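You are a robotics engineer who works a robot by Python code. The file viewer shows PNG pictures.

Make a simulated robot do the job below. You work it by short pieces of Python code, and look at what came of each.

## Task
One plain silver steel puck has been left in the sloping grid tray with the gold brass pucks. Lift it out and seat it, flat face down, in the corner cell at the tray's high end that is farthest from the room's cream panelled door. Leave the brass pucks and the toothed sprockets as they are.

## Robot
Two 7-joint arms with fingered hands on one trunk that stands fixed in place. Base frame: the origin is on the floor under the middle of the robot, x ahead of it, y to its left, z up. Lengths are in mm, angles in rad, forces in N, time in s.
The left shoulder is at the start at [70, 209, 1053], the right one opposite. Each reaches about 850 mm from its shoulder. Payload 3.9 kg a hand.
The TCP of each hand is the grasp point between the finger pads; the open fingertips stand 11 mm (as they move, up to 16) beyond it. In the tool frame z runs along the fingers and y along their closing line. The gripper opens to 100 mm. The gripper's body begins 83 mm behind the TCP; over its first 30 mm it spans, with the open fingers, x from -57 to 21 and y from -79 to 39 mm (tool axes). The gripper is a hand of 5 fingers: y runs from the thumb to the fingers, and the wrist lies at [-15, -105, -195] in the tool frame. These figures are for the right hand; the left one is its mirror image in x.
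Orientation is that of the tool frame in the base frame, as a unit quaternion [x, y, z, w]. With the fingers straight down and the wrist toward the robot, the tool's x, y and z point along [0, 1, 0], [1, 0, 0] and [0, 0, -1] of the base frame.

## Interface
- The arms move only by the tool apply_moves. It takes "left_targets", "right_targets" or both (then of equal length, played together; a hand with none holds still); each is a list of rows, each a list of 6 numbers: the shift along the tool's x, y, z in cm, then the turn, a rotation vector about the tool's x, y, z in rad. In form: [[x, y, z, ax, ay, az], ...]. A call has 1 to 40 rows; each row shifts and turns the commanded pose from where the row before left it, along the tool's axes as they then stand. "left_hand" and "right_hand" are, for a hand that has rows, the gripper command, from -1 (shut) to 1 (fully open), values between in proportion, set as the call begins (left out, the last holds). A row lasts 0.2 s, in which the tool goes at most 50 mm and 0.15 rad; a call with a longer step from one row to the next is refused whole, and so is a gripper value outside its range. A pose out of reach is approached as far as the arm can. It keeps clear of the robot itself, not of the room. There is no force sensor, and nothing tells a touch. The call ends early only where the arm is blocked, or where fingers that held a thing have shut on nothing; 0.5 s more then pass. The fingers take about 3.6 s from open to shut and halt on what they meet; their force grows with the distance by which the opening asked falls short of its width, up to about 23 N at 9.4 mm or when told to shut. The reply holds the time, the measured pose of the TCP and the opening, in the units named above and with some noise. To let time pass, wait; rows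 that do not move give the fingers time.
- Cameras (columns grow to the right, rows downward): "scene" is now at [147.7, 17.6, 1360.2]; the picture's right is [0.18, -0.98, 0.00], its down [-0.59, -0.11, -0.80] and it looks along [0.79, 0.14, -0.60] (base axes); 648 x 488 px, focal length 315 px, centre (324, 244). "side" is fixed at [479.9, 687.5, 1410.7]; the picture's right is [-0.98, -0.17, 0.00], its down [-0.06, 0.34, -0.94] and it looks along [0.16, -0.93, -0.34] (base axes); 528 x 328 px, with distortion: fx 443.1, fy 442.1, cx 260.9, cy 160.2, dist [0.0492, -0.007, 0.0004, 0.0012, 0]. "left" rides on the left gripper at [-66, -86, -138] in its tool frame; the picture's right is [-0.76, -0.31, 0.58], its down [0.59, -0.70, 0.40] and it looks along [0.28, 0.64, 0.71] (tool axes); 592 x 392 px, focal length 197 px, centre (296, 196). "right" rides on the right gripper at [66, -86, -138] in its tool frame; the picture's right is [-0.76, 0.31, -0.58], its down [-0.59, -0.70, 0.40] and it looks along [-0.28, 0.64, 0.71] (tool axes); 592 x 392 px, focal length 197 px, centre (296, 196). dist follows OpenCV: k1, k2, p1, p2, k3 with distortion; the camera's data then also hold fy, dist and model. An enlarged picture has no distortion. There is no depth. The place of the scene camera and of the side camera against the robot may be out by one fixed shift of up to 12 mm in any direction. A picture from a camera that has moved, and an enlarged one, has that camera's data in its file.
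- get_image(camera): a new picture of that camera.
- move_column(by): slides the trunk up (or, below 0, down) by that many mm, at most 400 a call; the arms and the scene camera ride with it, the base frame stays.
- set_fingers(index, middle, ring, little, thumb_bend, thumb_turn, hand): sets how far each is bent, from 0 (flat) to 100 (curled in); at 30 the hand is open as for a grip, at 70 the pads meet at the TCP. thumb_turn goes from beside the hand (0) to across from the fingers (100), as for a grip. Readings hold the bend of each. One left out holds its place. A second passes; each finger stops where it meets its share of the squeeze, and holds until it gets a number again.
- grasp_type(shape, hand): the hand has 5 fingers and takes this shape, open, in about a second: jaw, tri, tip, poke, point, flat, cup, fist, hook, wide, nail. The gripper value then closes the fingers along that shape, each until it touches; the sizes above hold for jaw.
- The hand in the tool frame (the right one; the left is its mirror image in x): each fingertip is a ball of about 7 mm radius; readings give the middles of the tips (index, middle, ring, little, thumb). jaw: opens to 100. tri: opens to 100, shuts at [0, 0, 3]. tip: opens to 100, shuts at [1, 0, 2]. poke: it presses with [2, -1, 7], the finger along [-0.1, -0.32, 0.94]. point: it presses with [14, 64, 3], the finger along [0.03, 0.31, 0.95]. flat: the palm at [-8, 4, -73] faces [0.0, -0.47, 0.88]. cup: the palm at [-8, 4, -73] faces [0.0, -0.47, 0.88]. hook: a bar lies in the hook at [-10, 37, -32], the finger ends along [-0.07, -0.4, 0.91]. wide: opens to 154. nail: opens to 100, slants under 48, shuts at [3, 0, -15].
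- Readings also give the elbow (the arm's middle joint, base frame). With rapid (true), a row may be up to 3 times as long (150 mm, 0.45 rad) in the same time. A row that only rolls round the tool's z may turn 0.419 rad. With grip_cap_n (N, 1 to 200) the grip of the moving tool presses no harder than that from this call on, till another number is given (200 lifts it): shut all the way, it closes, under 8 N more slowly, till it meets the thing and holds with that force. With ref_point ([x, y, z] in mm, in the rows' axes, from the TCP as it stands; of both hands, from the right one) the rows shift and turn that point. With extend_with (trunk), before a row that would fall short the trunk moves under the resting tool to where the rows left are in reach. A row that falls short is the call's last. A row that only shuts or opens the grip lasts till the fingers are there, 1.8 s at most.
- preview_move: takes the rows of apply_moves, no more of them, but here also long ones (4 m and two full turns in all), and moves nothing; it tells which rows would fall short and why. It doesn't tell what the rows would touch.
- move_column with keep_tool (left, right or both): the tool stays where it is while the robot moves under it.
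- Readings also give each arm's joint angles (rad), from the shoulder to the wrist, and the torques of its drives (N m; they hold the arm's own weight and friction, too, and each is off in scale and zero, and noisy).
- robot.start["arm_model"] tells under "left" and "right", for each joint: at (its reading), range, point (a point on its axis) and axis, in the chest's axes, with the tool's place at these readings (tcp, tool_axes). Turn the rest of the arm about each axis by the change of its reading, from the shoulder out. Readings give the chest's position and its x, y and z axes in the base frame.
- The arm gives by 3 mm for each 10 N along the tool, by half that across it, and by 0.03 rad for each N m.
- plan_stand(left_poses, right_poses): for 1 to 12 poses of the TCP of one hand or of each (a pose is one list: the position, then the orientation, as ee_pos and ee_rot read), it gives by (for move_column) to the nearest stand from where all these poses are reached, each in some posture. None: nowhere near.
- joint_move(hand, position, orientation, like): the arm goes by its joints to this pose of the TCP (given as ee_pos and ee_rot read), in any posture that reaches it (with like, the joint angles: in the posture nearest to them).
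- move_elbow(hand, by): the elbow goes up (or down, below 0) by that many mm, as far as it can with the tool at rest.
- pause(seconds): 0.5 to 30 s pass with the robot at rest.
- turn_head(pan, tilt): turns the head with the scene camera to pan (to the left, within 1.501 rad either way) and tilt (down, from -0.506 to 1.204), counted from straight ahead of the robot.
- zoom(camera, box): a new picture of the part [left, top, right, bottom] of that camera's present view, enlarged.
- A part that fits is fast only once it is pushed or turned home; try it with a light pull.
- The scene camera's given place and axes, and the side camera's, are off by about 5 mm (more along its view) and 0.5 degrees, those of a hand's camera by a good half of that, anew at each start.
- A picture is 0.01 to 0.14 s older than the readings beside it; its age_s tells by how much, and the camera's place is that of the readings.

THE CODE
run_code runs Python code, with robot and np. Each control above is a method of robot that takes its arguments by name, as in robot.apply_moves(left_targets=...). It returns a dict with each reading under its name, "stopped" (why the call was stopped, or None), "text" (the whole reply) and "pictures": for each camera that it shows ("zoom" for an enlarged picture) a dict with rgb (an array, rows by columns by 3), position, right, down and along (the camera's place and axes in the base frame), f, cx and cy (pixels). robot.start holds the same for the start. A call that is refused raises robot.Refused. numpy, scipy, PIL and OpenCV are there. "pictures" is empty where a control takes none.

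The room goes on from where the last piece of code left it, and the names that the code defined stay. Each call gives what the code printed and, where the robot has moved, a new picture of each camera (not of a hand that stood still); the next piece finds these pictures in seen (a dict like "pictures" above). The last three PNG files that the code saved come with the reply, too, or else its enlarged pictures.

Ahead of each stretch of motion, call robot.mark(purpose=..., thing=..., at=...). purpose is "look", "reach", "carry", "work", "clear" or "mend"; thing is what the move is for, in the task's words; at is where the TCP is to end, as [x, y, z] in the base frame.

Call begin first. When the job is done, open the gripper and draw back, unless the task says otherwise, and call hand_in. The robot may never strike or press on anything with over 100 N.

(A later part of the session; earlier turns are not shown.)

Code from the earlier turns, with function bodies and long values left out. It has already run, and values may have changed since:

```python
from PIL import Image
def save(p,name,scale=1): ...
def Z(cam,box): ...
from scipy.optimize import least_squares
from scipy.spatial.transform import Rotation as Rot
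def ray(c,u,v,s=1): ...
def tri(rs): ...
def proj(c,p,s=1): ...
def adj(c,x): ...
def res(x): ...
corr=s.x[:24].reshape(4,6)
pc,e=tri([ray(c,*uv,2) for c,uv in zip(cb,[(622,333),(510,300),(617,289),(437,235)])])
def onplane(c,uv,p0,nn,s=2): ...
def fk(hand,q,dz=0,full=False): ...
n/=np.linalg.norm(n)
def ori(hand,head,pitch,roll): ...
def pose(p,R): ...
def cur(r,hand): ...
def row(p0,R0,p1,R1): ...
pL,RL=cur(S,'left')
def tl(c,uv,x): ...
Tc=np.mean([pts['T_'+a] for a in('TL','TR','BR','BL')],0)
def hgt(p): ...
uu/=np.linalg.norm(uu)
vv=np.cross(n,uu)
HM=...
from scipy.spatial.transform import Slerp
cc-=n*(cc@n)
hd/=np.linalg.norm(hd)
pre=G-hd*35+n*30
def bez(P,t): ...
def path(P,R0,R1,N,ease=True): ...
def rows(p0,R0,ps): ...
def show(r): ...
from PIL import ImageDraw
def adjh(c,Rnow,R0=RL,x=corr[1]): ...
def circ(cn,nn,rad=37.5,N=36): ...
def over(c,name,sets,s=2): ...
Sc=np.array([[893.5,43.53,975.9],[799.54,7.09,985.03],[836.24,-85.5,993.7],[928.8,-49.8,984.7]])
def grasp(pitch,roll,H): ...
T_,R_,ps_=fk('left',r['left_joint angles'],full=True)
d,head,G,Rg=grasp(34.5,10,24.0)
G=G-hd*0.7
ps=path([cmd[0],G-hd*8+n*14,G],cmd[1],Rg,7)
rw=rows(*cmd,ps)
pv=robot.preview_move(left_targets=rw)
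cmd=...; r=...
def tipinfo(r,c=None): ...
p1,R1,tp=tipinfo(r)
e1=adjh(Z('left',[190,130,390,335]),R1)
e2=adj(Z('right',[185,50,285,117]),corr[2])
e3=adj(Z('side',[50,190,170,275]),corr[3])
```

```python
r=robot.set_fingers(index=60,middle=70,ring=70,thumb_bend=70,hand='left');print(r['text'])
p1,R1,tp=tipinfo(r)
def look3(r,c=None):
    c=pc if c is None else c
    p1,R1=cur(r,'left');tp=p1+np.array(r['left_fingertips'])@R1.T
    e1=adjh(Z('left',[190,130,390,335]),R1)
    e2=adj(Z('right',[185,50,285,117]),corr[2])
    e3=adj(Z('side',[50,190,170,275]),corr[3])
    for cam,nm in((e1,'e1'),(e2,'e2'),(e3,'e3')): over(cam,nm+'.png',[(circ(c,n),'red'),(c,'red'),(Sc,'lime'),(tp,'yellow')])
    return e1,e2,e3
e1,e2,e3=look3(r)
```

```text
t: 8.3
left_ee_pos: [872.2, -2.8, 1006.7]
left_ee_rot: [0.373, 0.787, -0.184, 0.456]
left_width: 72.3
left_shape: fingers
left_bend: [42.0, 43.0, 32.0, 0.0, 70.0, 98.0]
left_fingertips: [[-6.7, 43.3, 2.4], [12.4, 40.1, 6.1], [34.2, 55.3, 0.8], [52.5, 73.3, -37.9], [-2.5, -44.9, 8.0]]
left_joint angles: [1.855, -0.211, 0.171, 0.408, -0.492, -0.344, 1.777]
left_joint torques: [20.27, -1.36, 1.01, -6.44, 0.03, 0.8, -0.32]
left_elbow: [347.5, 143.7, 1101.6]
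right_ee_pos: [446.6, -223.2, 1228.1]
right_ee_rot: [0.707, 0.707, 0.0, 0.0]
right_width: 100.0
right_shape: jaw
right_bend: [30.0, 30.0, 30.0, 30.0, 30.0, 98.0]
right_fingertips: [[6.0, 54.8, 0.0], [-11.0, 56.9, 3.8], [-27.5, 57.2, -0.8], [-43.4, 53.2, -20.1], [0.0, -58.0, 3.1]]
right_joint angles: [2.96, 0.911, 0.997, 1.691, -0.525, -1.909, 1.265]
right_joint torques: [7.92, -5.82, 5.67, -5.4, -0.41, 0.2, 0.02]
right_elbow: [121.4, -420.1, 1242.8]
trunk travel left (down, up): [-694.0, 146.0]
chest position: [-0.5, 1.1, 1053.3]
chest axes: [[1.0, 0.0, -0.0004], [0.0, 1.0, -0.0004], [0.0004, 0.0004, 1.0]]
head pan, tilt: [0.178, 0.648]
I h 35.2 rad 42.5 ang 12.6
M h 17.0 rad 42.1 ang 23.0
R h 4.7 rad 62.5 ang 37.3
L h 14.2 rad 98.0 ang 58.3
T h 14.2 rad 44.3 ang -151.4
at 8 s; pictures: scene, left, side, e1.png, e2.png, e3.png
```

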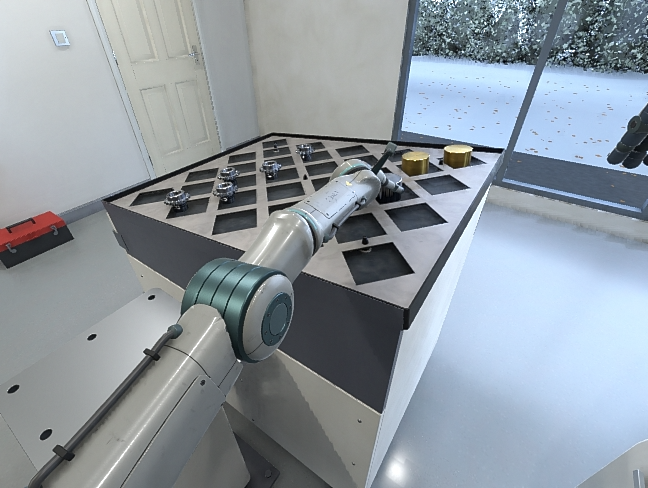

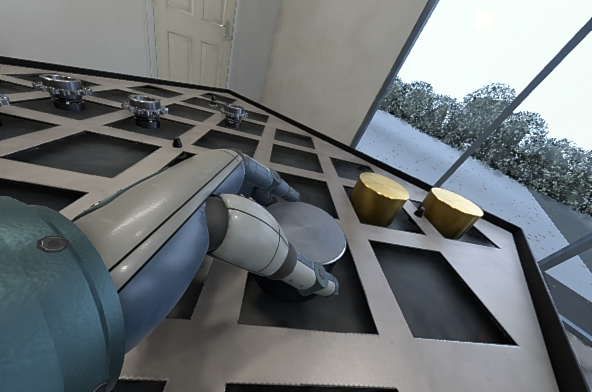

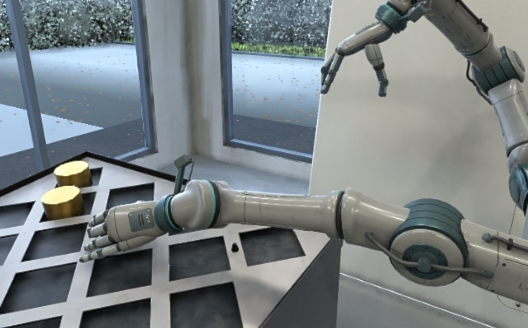

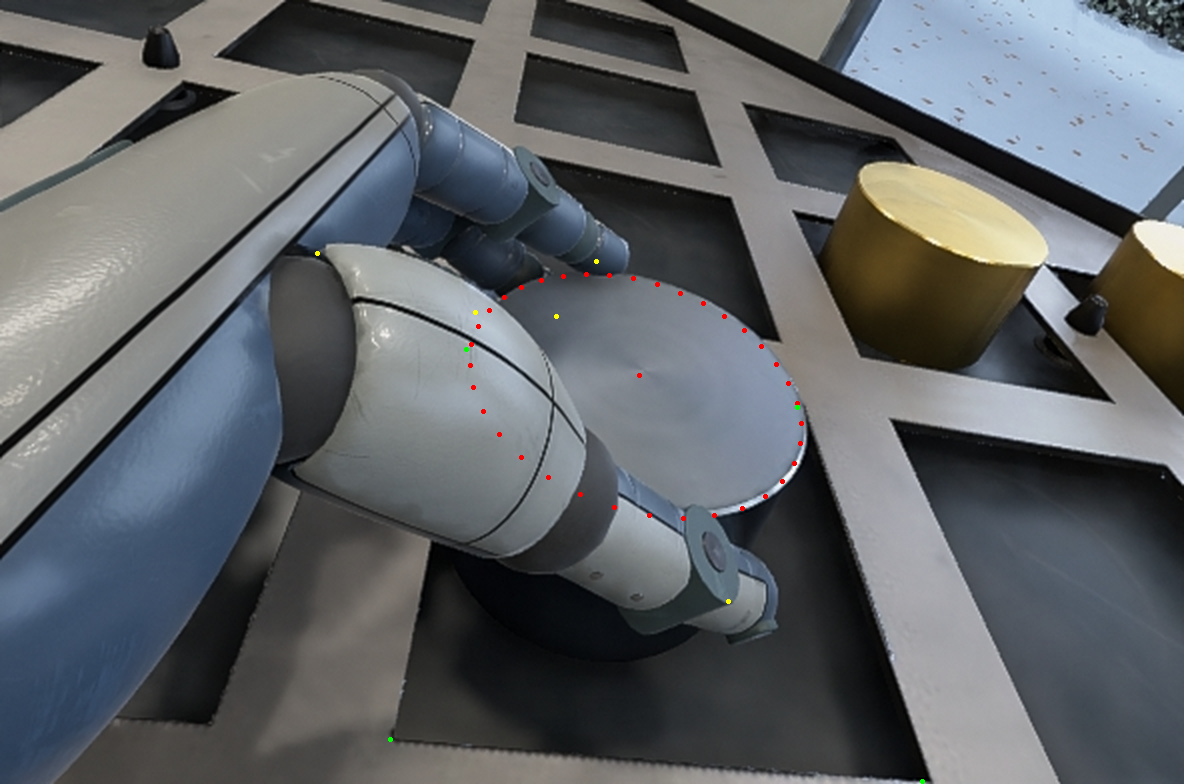

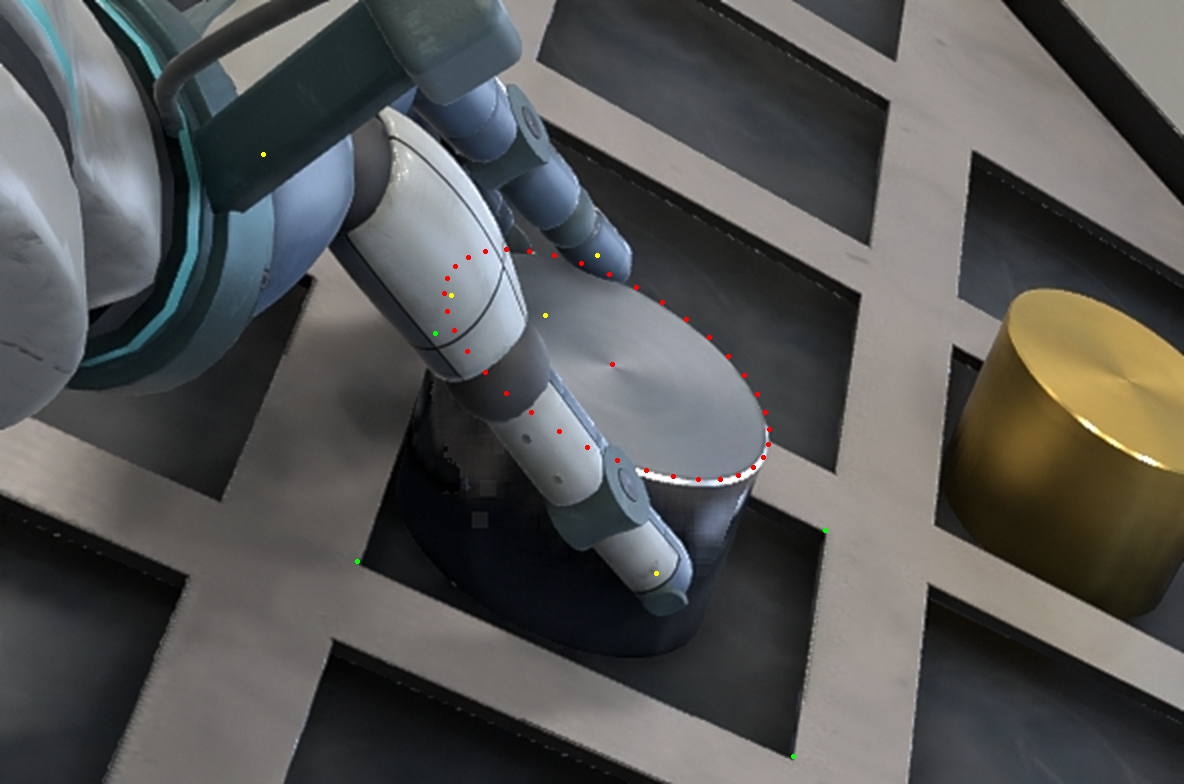

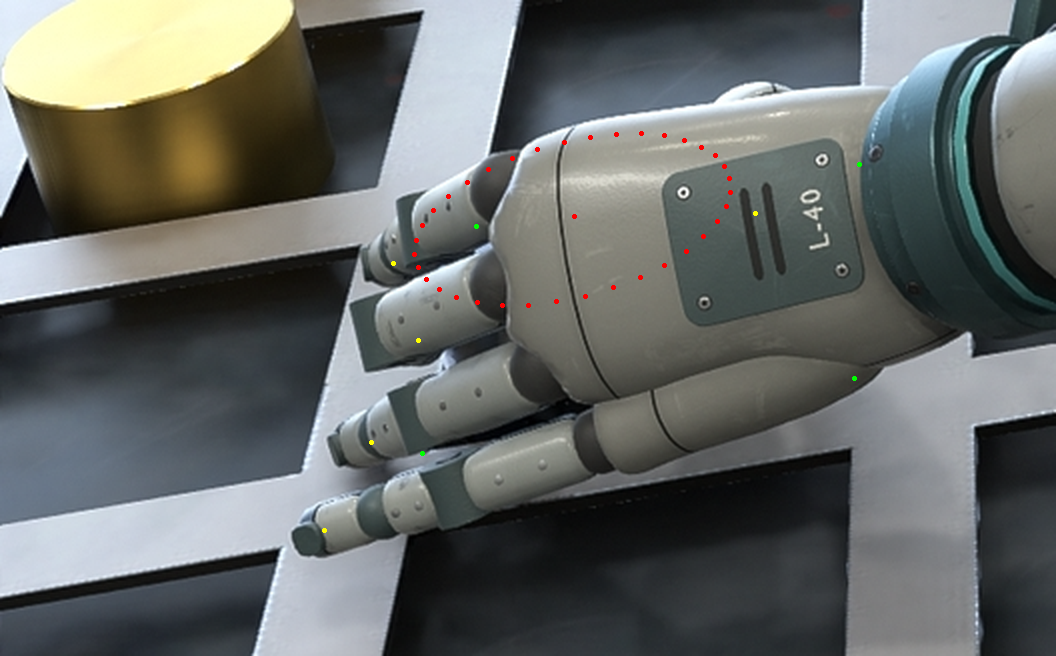

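```python
hs=[2,4,5,6,8,12,18,25,32,36]
ps=[(G+n*h-uu*h*0.33-vv*h*0.08,Rg) for h in hs];rw=rows(*cmd,ps)
pv=robot.preview_move(left_targets=rw);print(pv['text'])
if pv['text'].startswith('every row'):
    robot.mark(purpose='carry',thing='silver steel puck',at=[float(v) for v in Tc+n*24])
    r=robot.apply_moves(left_targets=rw);show(r);cmd=ps[-1]
p1,R1=cur(r,'left');pin_t=Rg.T@(pc-G);c=p1+R1@pin_t
tipinfo(r,c);e1,e2,e3=look3(r,c)
```

```text
every row is in reach
left fingertips at the last pose, as now bent (base frame): [[900.0, 17.0, 1051.0], [893.0, 21.0, 1032.0], [895.0, 43.0, 1018.0], [881.0, 88.0, 1023.0], [834.0, -42.0, 1039.0]]
t 10.9
stopped None
left_ee_pos [862.2, -6.7, 1044.6]
left_ee_rot [0.377, 0.785, -0.181, 0.457]
left_width 38.5
left_bend [51.0, 54.0, 47.0, 0.0, 72.0, 100.0]
left_fingertips [[-6.1, 29.7, 3.9], [11.9, 25.5, 5.2], [30.6, 33.8, 4.5], [52.5, 73.3, -37.9], [5.5, -21.6, 6.7]]
left_joint angles [1.976, -0.213, 0.173, 0.513, -0.473, -0.354, 1.784]
left_joint torques [19.76, 1.64, 0.24, -6.22, -0.18, 0.75, -0.16]
left_elbow [340.3, 143.3, 1136.1]
chest position [-1.2, 0.8, 1053.3]
I h 68.5 rad 28.4 ang 7.2
M h 52.4 rad 26.6 ang 26.1
R h 39.0 rad 39.8 ang 40.2
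L h 51.6 rad 97.2 ang 58.4
T h 48.6 rad 20.9 ang -156.8
at 11 s; pictures: scene, left, side, e1.png, e2.png, e3.png
```

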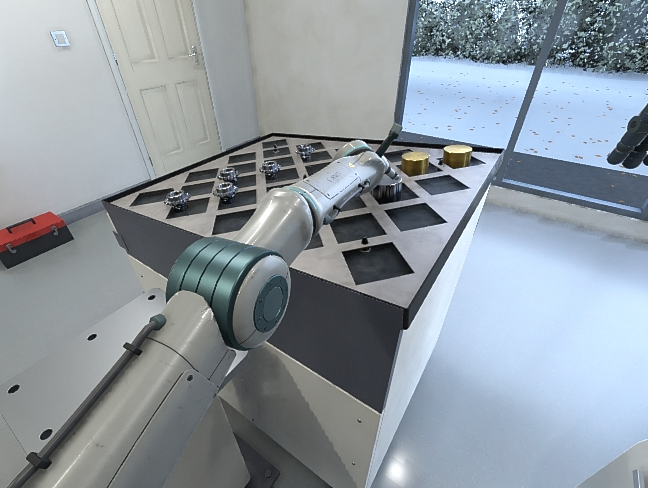

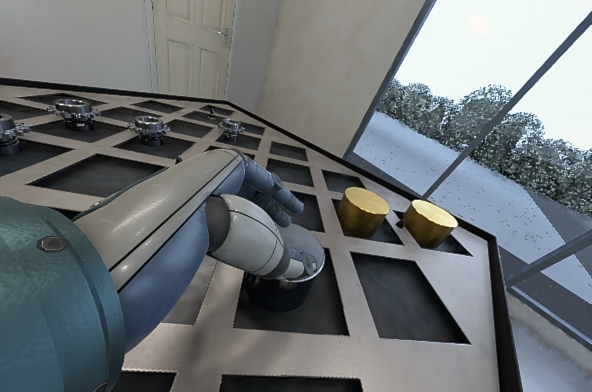

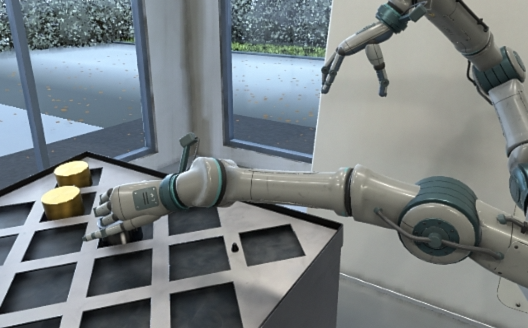

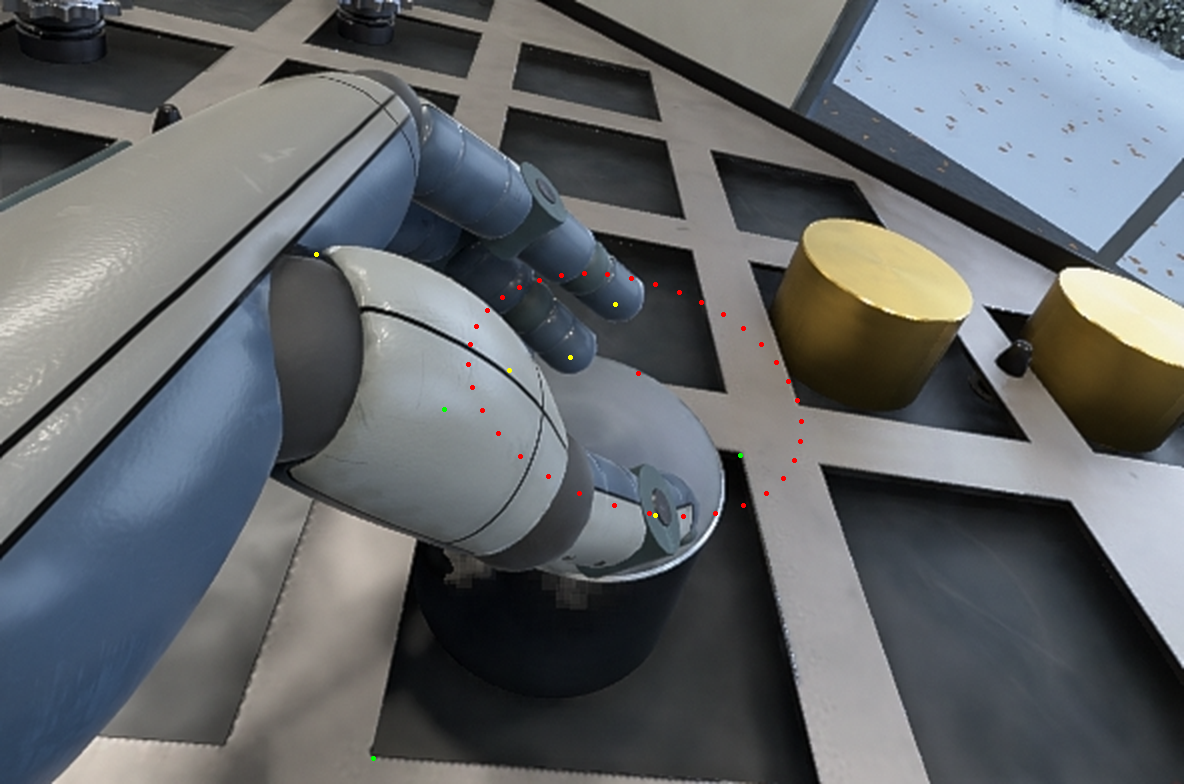

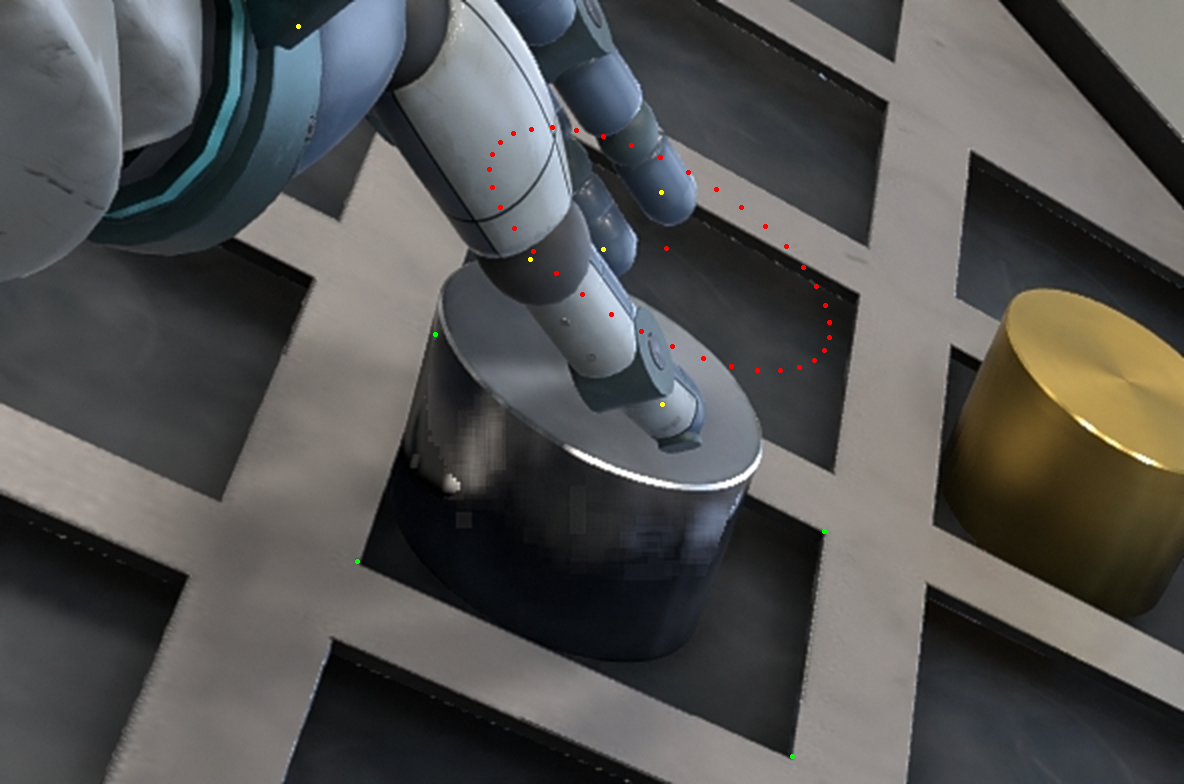

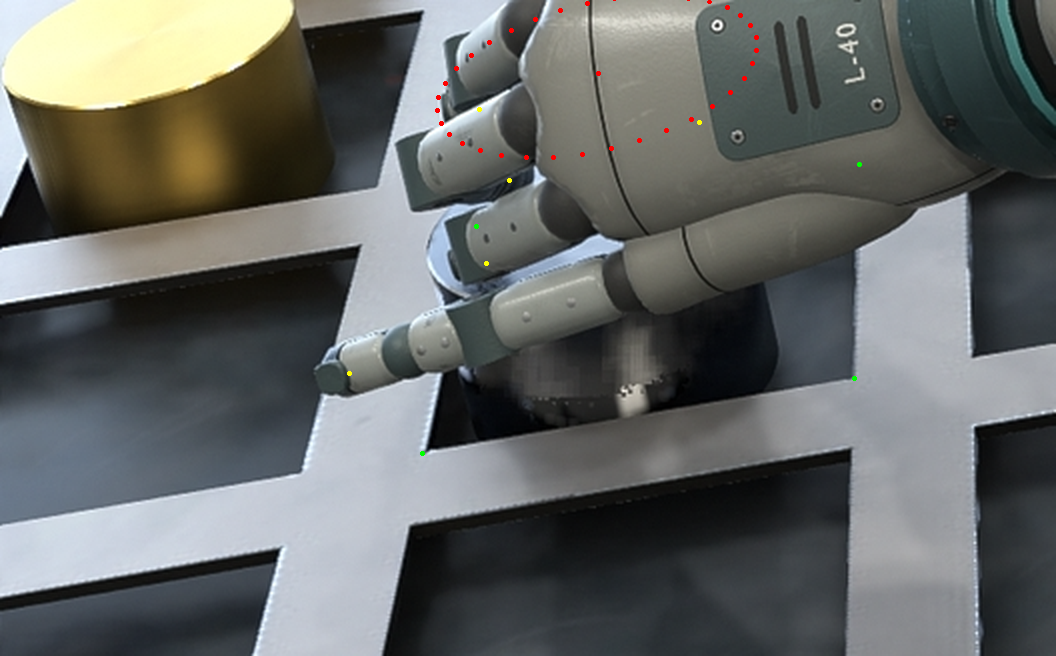

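```python
def fitc(obsl,c0_,nn=n,free=False):
    def f(x):
        c=c0_+uu*x[0]+vv*x[1]+(n*x[2] if free else 0)
        return [np.linalg.norm(onplane(cam,uv,c-nn*0.5,nn)-c)-37.6 for cam,l in obsl for uv in l]
    s=least_squares(f,np.zeros(3 if free else 2));x=s.x
    return c0_+uu*x[0]+vv*x[1]+(n*x[2] if free else 0),x,s.fun
pc2,x,f=fitc([(e2,[(763,445),(700,490),(440,300),(590,460),(700,342)]),(e1,[(725,490),(620,582),(660,382)]),(e3,[(427,250),(460,298)])],pc);print(pc2,x,f)
pc_old=pc.copy();pc=pc2
HM.update({'lit30':([42.3,54.2,-20.9],7),'lit42':([43,40,-15],7),'litPIP':([45.5,30,-48],11)})
for k in('littip','ringtip','ringPIP'):HM.pop(k)
for a in((35,8,23.5),(36,10,22),(37,10,22),(38,12,20.5)):
    d,head,G_,R=grasp(*a)
    print(a,head,G_.round(1),round(d,1),{k:round(float(hgt(G_+R@np.array(v[0]))-v[1]),1) for k,v in HM.items()})
```

```text
[ 870.396   -2.703 1017.469] [-2.718  0.624] [-0.471  0.861 -0.268  0.655 -0.479 -0.217 -0.531  1.077 -0.18   0.664]
(35, 8, 23.5) -50 [ 869.2   -4.3 1006.6] 624.7 {'index': 26.1, 'middle': 10.4, 'thumb': 7.8, 'thumb open': 5.7, 'thumbIP': 16.5, 'mid open': 13.2, 'litMCP': 22.9, 'litPIP': 7.0, 'palm': 28.0, 'flange': 39.7, 'ring': -1.1, 'ring open': 2.0, 'lit30': 1.6, 'lit42': -4.3}
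(36, 10, 22) -51 [ 869.    -4.7 1005.1] 623.9 {'index': 26.1, 'middle': 10.5, 'thumb': 4.7, 'thumb open': 2.2, 'thumbIP': 13.2, 'mid open': 13.8, 'litMCP': 23.6, 'litPIP': 7.7, 'palm': 27.6, 'flange': 38.0, 'ring': -0.8, 'ring open': 2.9, 'lit30': 2.8, 'lit42': -3.6}
(37, 10, 22) -51 [ 869.1   -4.8 1005.1] 625.4 {'index': 26.0, 'middle': 10.5, 'thumb': 4.6, 'thumb open': 2.2, 'thumbIP': 13.6, 'mid open': 13.9, 'litMCP': 25.2, 'litPIP': 8.9, 'palm': 29.4, 'flange': 40.1, 'ring': -0.5, 'ring open': 3.2, 'lit30': 3.5, 'lit42': -3.0}
(38, 12, 20.5) -53 [ 868.9   -5.2 1003.7] 624.5 {'index': 25.9, 'middle': 10.7, 'thumb': 1.5, 'thumb open': -1.4, 'thumbIP': 10.3, 'mid open': 14.5, 'litMCP': 25.9, 'litPIP': 9.6, 'palm': 28.9, 'flange': 38.4, 'ring': -0.1, 'ring open': 4.1, 'lit30': 4.8, 'lit42': -2.3}
at 11 s; pictures: none, as the robot has not moved
```

```python
d,head,G,Rg=grasp(36.5,10,22)
ps=[cmd]*6+path([cmd[0],G+n*15-hd*3,G],cmd[1],Rg,7);rw=rows(*cmd,ps)
pv=robot.preview_move(left_targets=rw);print(d,G,pv['text'])
if pv['text'].startswith('every row'):
    robot.mark(purpose='mend',thing='silver steel puck',at=[float(v) for v in G])
    r=robot.apply_moves(left_targets=rw[:2],left_hand=1);show(r)
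    if r['left_width']>90:
        r=robot.apply_moves(left_targets=rw[6:]);show(r);cmd=ps[-1]
tipinfo(r);e1,e2,e3=look3(r)
```

```text
624.6832818116559 [ 869.057   -4.744 1005.146] every row is in reach
left fingertips at the last pose, as now bent (base frame): [[896.0, 9.0, 1010.0], [888.0, 14.0, 994.0], [888.0, 28.0, 980.0], [888.0, 89.0, 986.0], [854.0, -21.0, 996.0]]
t 11.7
stopped None
left_ee_pos [864.0, -6.6, 1043.3]
left_ee_rot [0.377, 0.785, -0.182, 0.456]
left_width 99.9
left_bend [30.0, 30.0, 30.0, 30.0, 27.0, 98.0]
left_fingertips [[-7.2, 55.9, 0.7], [11.3, 56.9, 4.4], [27.1, 57.9, 0.5], [42.7, 53.8, -20.7], [0.0, -58.0, 3.5]]
left_joint angles [1.97, -0.213, 0.176, 0.506, -0.471, -0.36, 1.782]
left_joint torques [21.71, 2.13, 0.13, -7.11, -0.17, 0.92, -0.13]
left_elbow [339.1, 146.3, 1133.5]
chest position [-0.9, 0.8, 1053.2]
t 13.5
stopped None
left_ee_pos [868.0, -4.9, 1003.9]
left_ee_rot [0.388, 0.79, -0.179, 0.439]
left_width 99.9
left_bend [30.0, 30.0, 30.0, 30.0, 26.0, 98.0]
left_fingertips [[-7.2, 55.9, 0.7], [11.3, 56.9, 4.4], [28.2, 58.2, 0.2], [42.7, 53.8, -20.7], [0.0, -58.0, 3.5]]
left_joint angles [1.855, -0.206, 0.204, 0.401, -0.466, -0.377, 1.7]
left_joint torques [22.22, 0.61, -0.06, -7.27, -0.18, 1.13, -0.05]
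left_elbow [346.5, 143.7, 1103.9]
chest position [-0.8, 0.7, 1053.2]
I h 35.5 rad 52.7 ang 13.1
M h 18.8 rad 56.5 ang 21.6
R h 8.2 rad 62.0 ang 34.0
L h 8.3 rad 69.7 ang 55.6
T h 8.8 rad 58.5 ang -160.1
at 13 s; pictures: scene, left, side, e1.png, e2.png, e3.png
```

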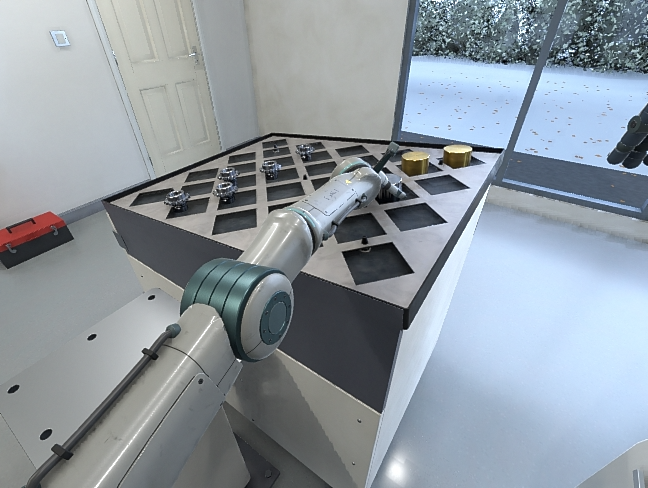

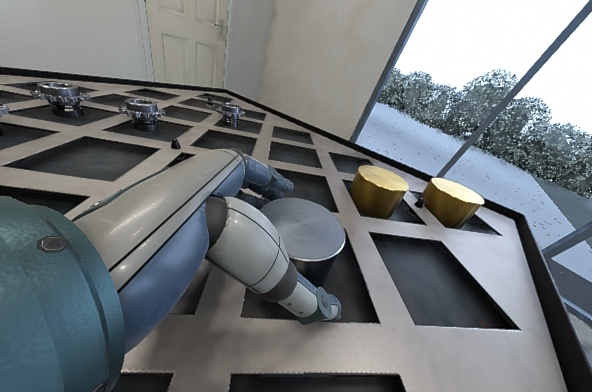

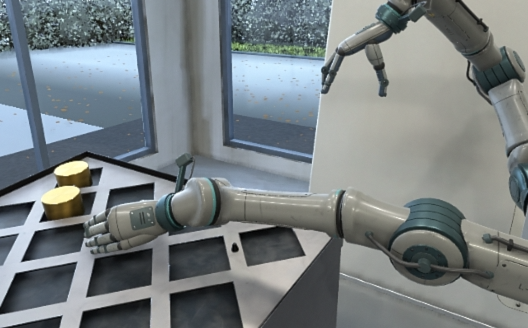

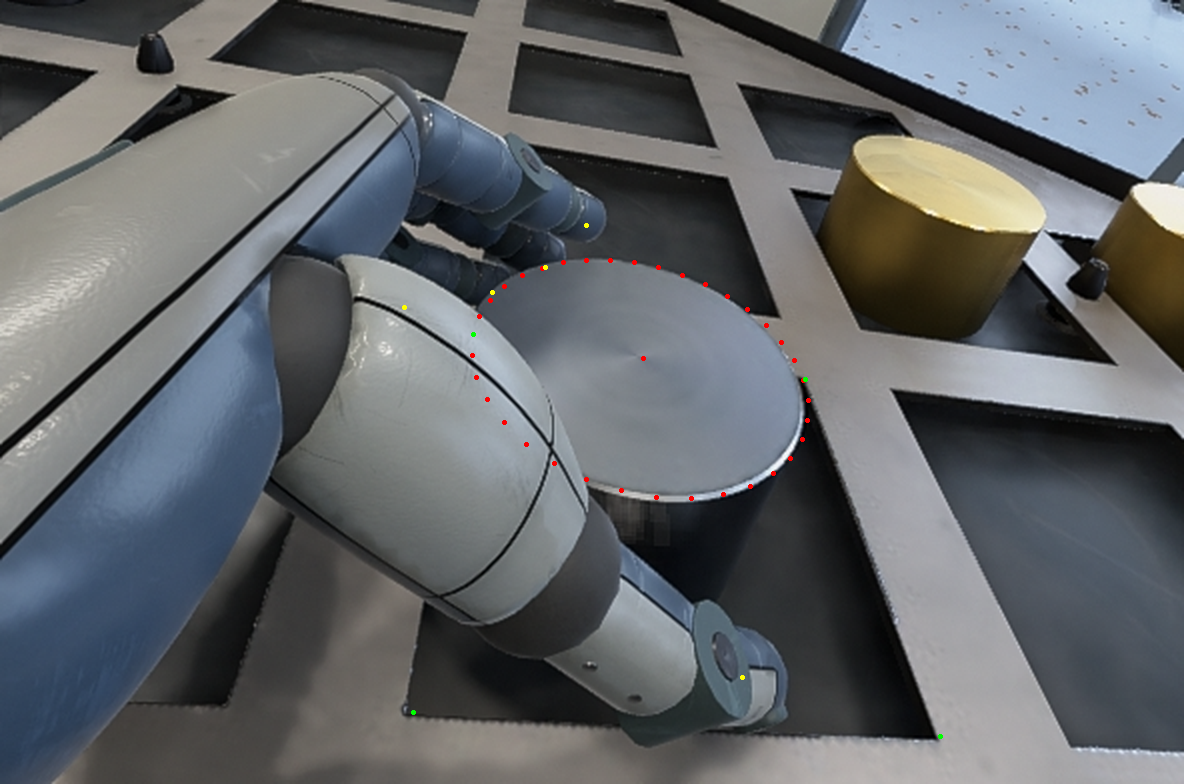

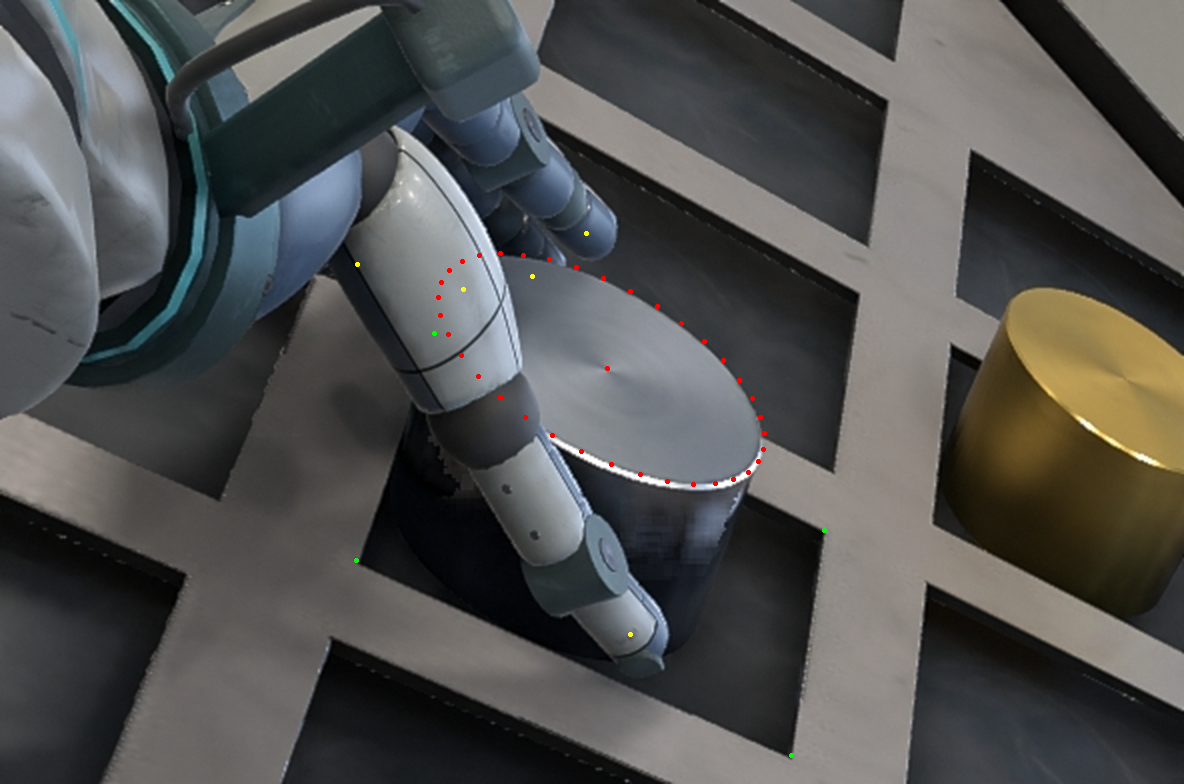

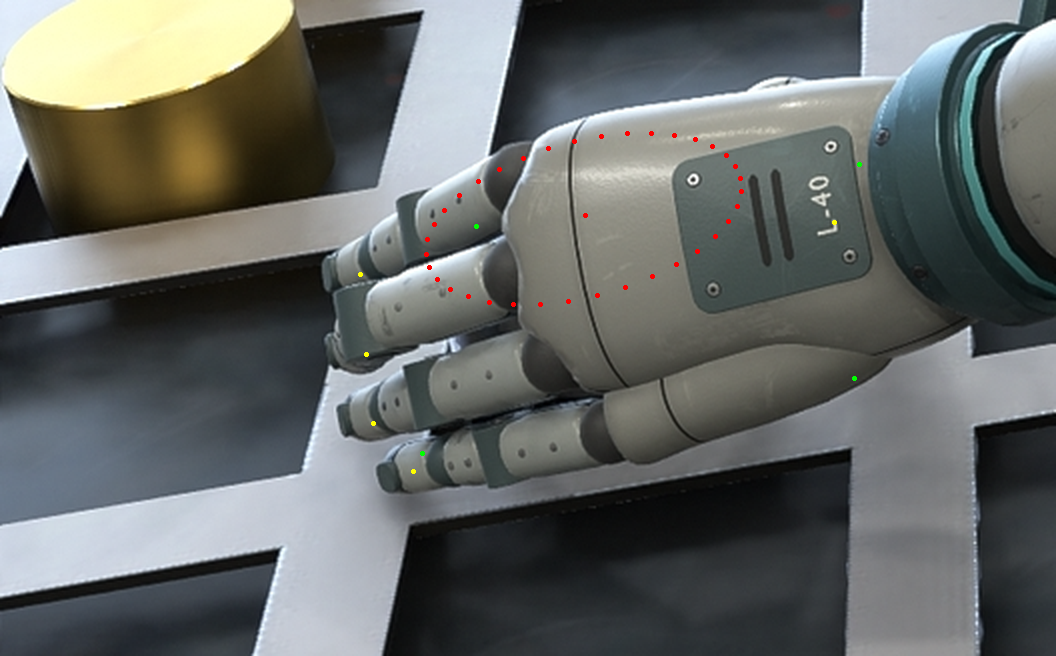

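```python
Z0=[0,0,0,0,0,0]
r=robot.apply_moves(left_targets=[Z0],left_hand=-1,grip_cap_n=200);show(r);tipinfo(r)
r=robot.pause(seconds=1.0);show(r);tipinfo(r)
e1,e2,e3=look3(r)
```

```text
t 15.4
stopped None
left_ee_pos [868.9, -3.4, 1006.6]
left_ee_rot [0.39, 0.789, -0.179, 0.44]
left_width 63.6
left_bend [43.0, 43.0, 48.0, 50.0, 44.0, 99.0]
left_fingertips [[-7.6, 41.8, 3.2], [10.5, 39.6, 4.2], [27.6, 34.6, 0.5], [41.1, 35.9, -13.5], [-1.4, -43.4, 2.9]]
left_joint angles [1.857, -0.201, 0.211, 0.401, -0.464, -0.377, 1.688]
left_joint torques [21.02, -0.77, 1.16, -5.73, 0.32, 1.02, -0.21]
left_elbow [349.5, 145.1, 1102.7]
chest position [-0.2, 0.3, 1053.7]
I h 34.9 rad 40.5 ang 8.9
M h 19.6 rad 40.7 ang 23.1
R h 7.4 rad 41.3 ang 42.0
L h 5.2 rad 53.5 ang 60.4
T h 15.5 rad 43.1 ang -159.6
t 16.4
stopped None
left_ee_pos [868.7, -3.5, 1006.8]
left_ee_rot [0.389, 0.79, -0.179, 0.439]
left_width 62.9
left_bend [43.0, 43.0, 47.0, 49.0, 44.0, 99.0]
left_fingertips [[-7.6, 41.8, 3.2], [10.8, 41.6, 3.8], [27.6, 36.7, 2.1], [42.0, 35.7, -12.5], [-0.9, -43.1, 4.5]]
left_joint angles [1.859, -0.201, 0.213, 0.403, -0.464, -0.377, 1.686]
left_joint torques [20.49, -1.62, 0.97, -6.28, 0.2, 0.89, -0.05]
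left_elbow [346.1, 143.8, 1106.3]
chest position [-0.2, 0.2, 1053.7]
I h 35.0 rad 40.3 ang 9.0
M h 20.1 rad 42.5 ang 23.7
R h 7.0 rad 42.6 ang 39.6
L h 4.1 rad 53.2 ang 60.5
T h 14.5 rad 42.9 ang -158.2
at 16 s; pictures: scene, left, side, e1.png, e2.png, e3.png
```

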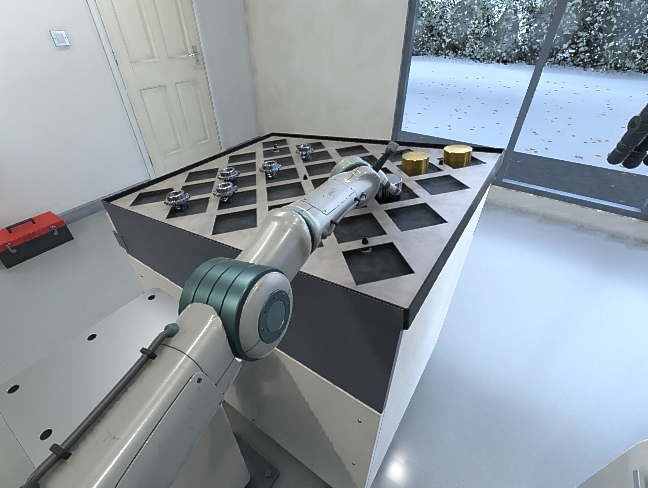

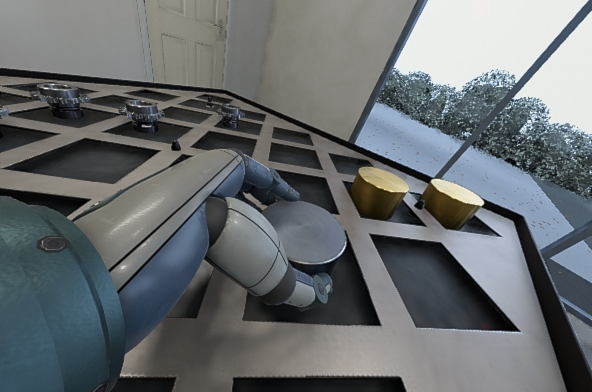

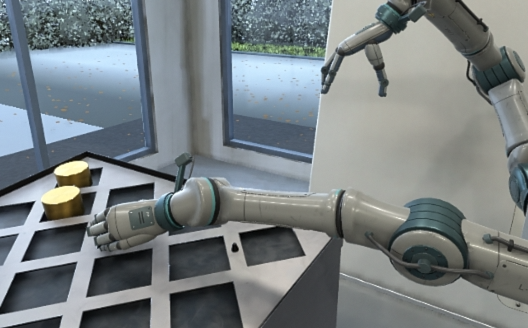

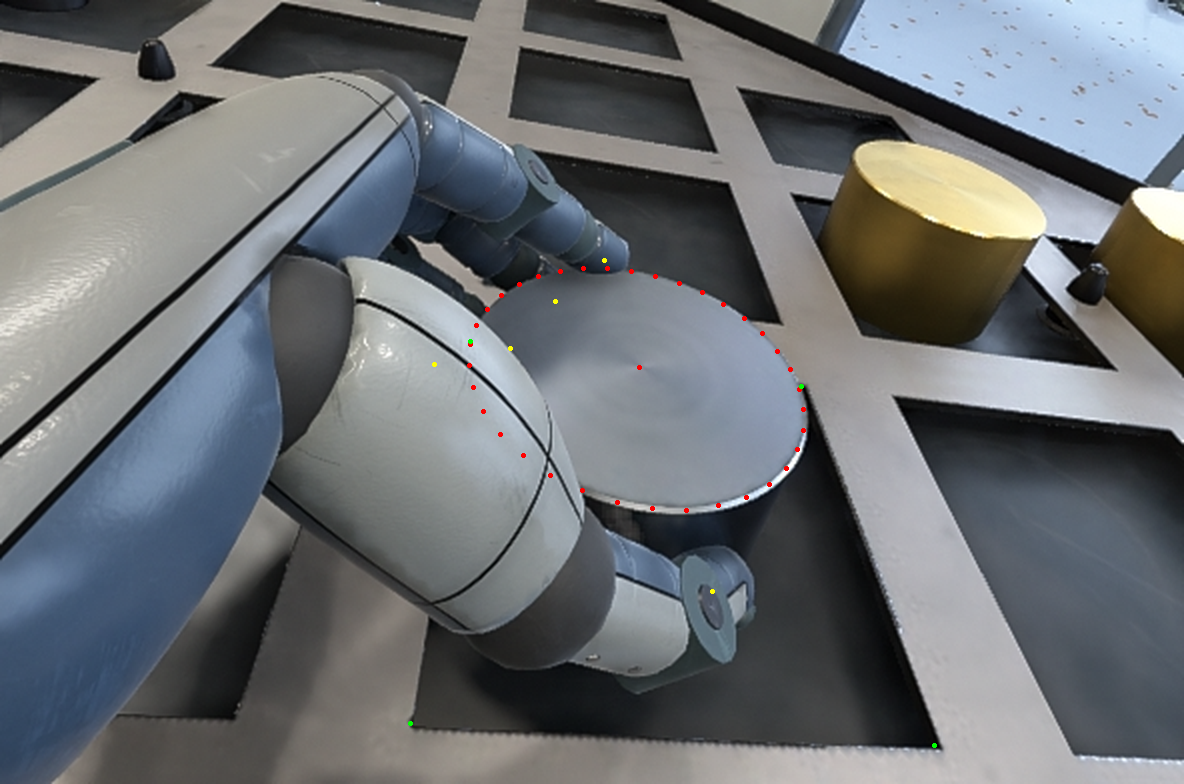

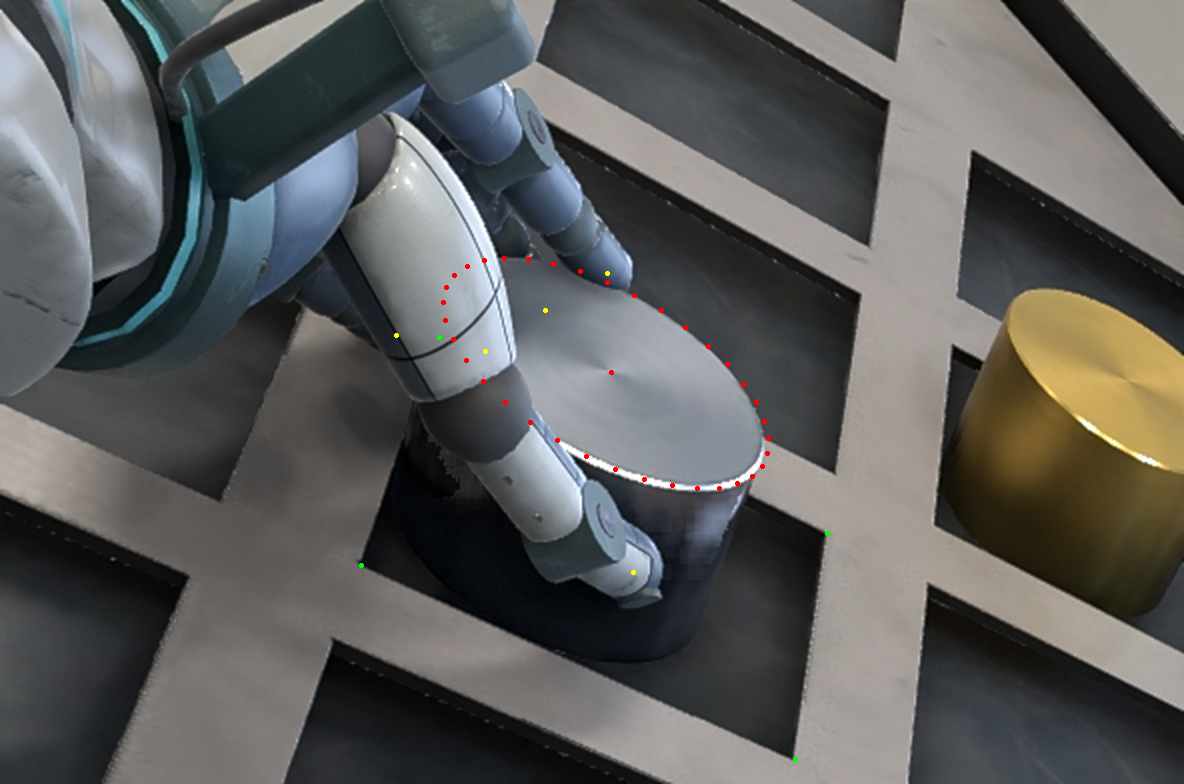

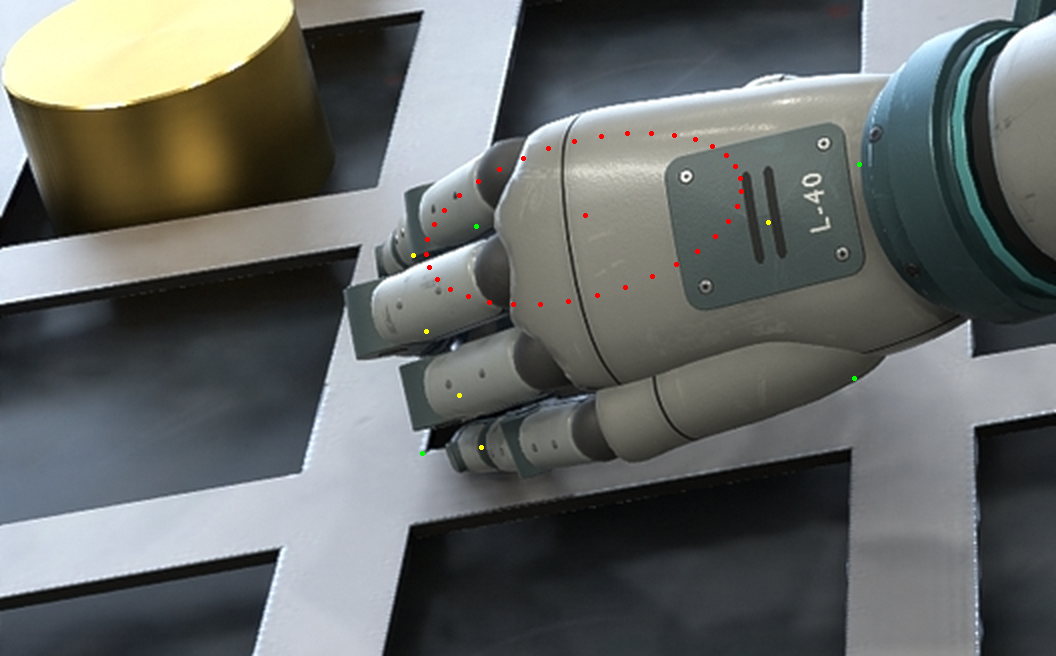

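```python
p1,R1=cur(r,'left');pin_t=R1.T@(pc-p1);n_t=R1.T@n
hs=[1.5,3.5,6,8,10]
ps=[(G+n*h-uu*h*0.2,Rg) for h in hs];rw=rows(*cmd,ps)
robot.mark(purpose='carry',thing='silver steel puck',at=[float(v) for v in Tc+n*24])
r=robot.apply_moves(left_targets=rw);show(r);cmd=ps[-1]
p1,R1=cur(r,'left');c=p1+R1@pin_t
tipinfo(r,c);e1,e2,e3=look3(r,c)
```

```text
t 17.6
stopped None
left_ee_pos [868.9, -3.1, 1007.6]
left_ee_rot [0.386, 0.793, -0.181, 0.435]
left_width 62.4
left_bend [43.0, 43.0, 47.0, 48.0, 44.0, 100.0]
left_fingertips [[-6.1, 41.2, 3.2], [10.8, 41.6, 3.8], [27.6, 36.7, 2.1], [43.8, 36.5, -12.5], [0.9, -43.7, 4.2]]
left_joint angles [1.868, -0.201, 0.222, 0.405, -0.452, -0.4, 1.684]
left_joint torques [28.99, -0.4, 1.08, -10.0, 0.05, 3.08, 0.17]
left_elbow [348.5, 145.0, 1106.3]
chest position [1.6, 0.5, 1052.7]
I h 34.1 rad 39.8 ang 10.5
M h 20.5 rad 42.3 ang 24.1
R h 7.5 rad 42.4 ang 40.2
L h 3.4 rad 54.6 ang 61.3
T h 14.4 rad 43.4 ang -159.9
at 18 s; pictures: scene, side, e1.png, e2.png, e3.png
```

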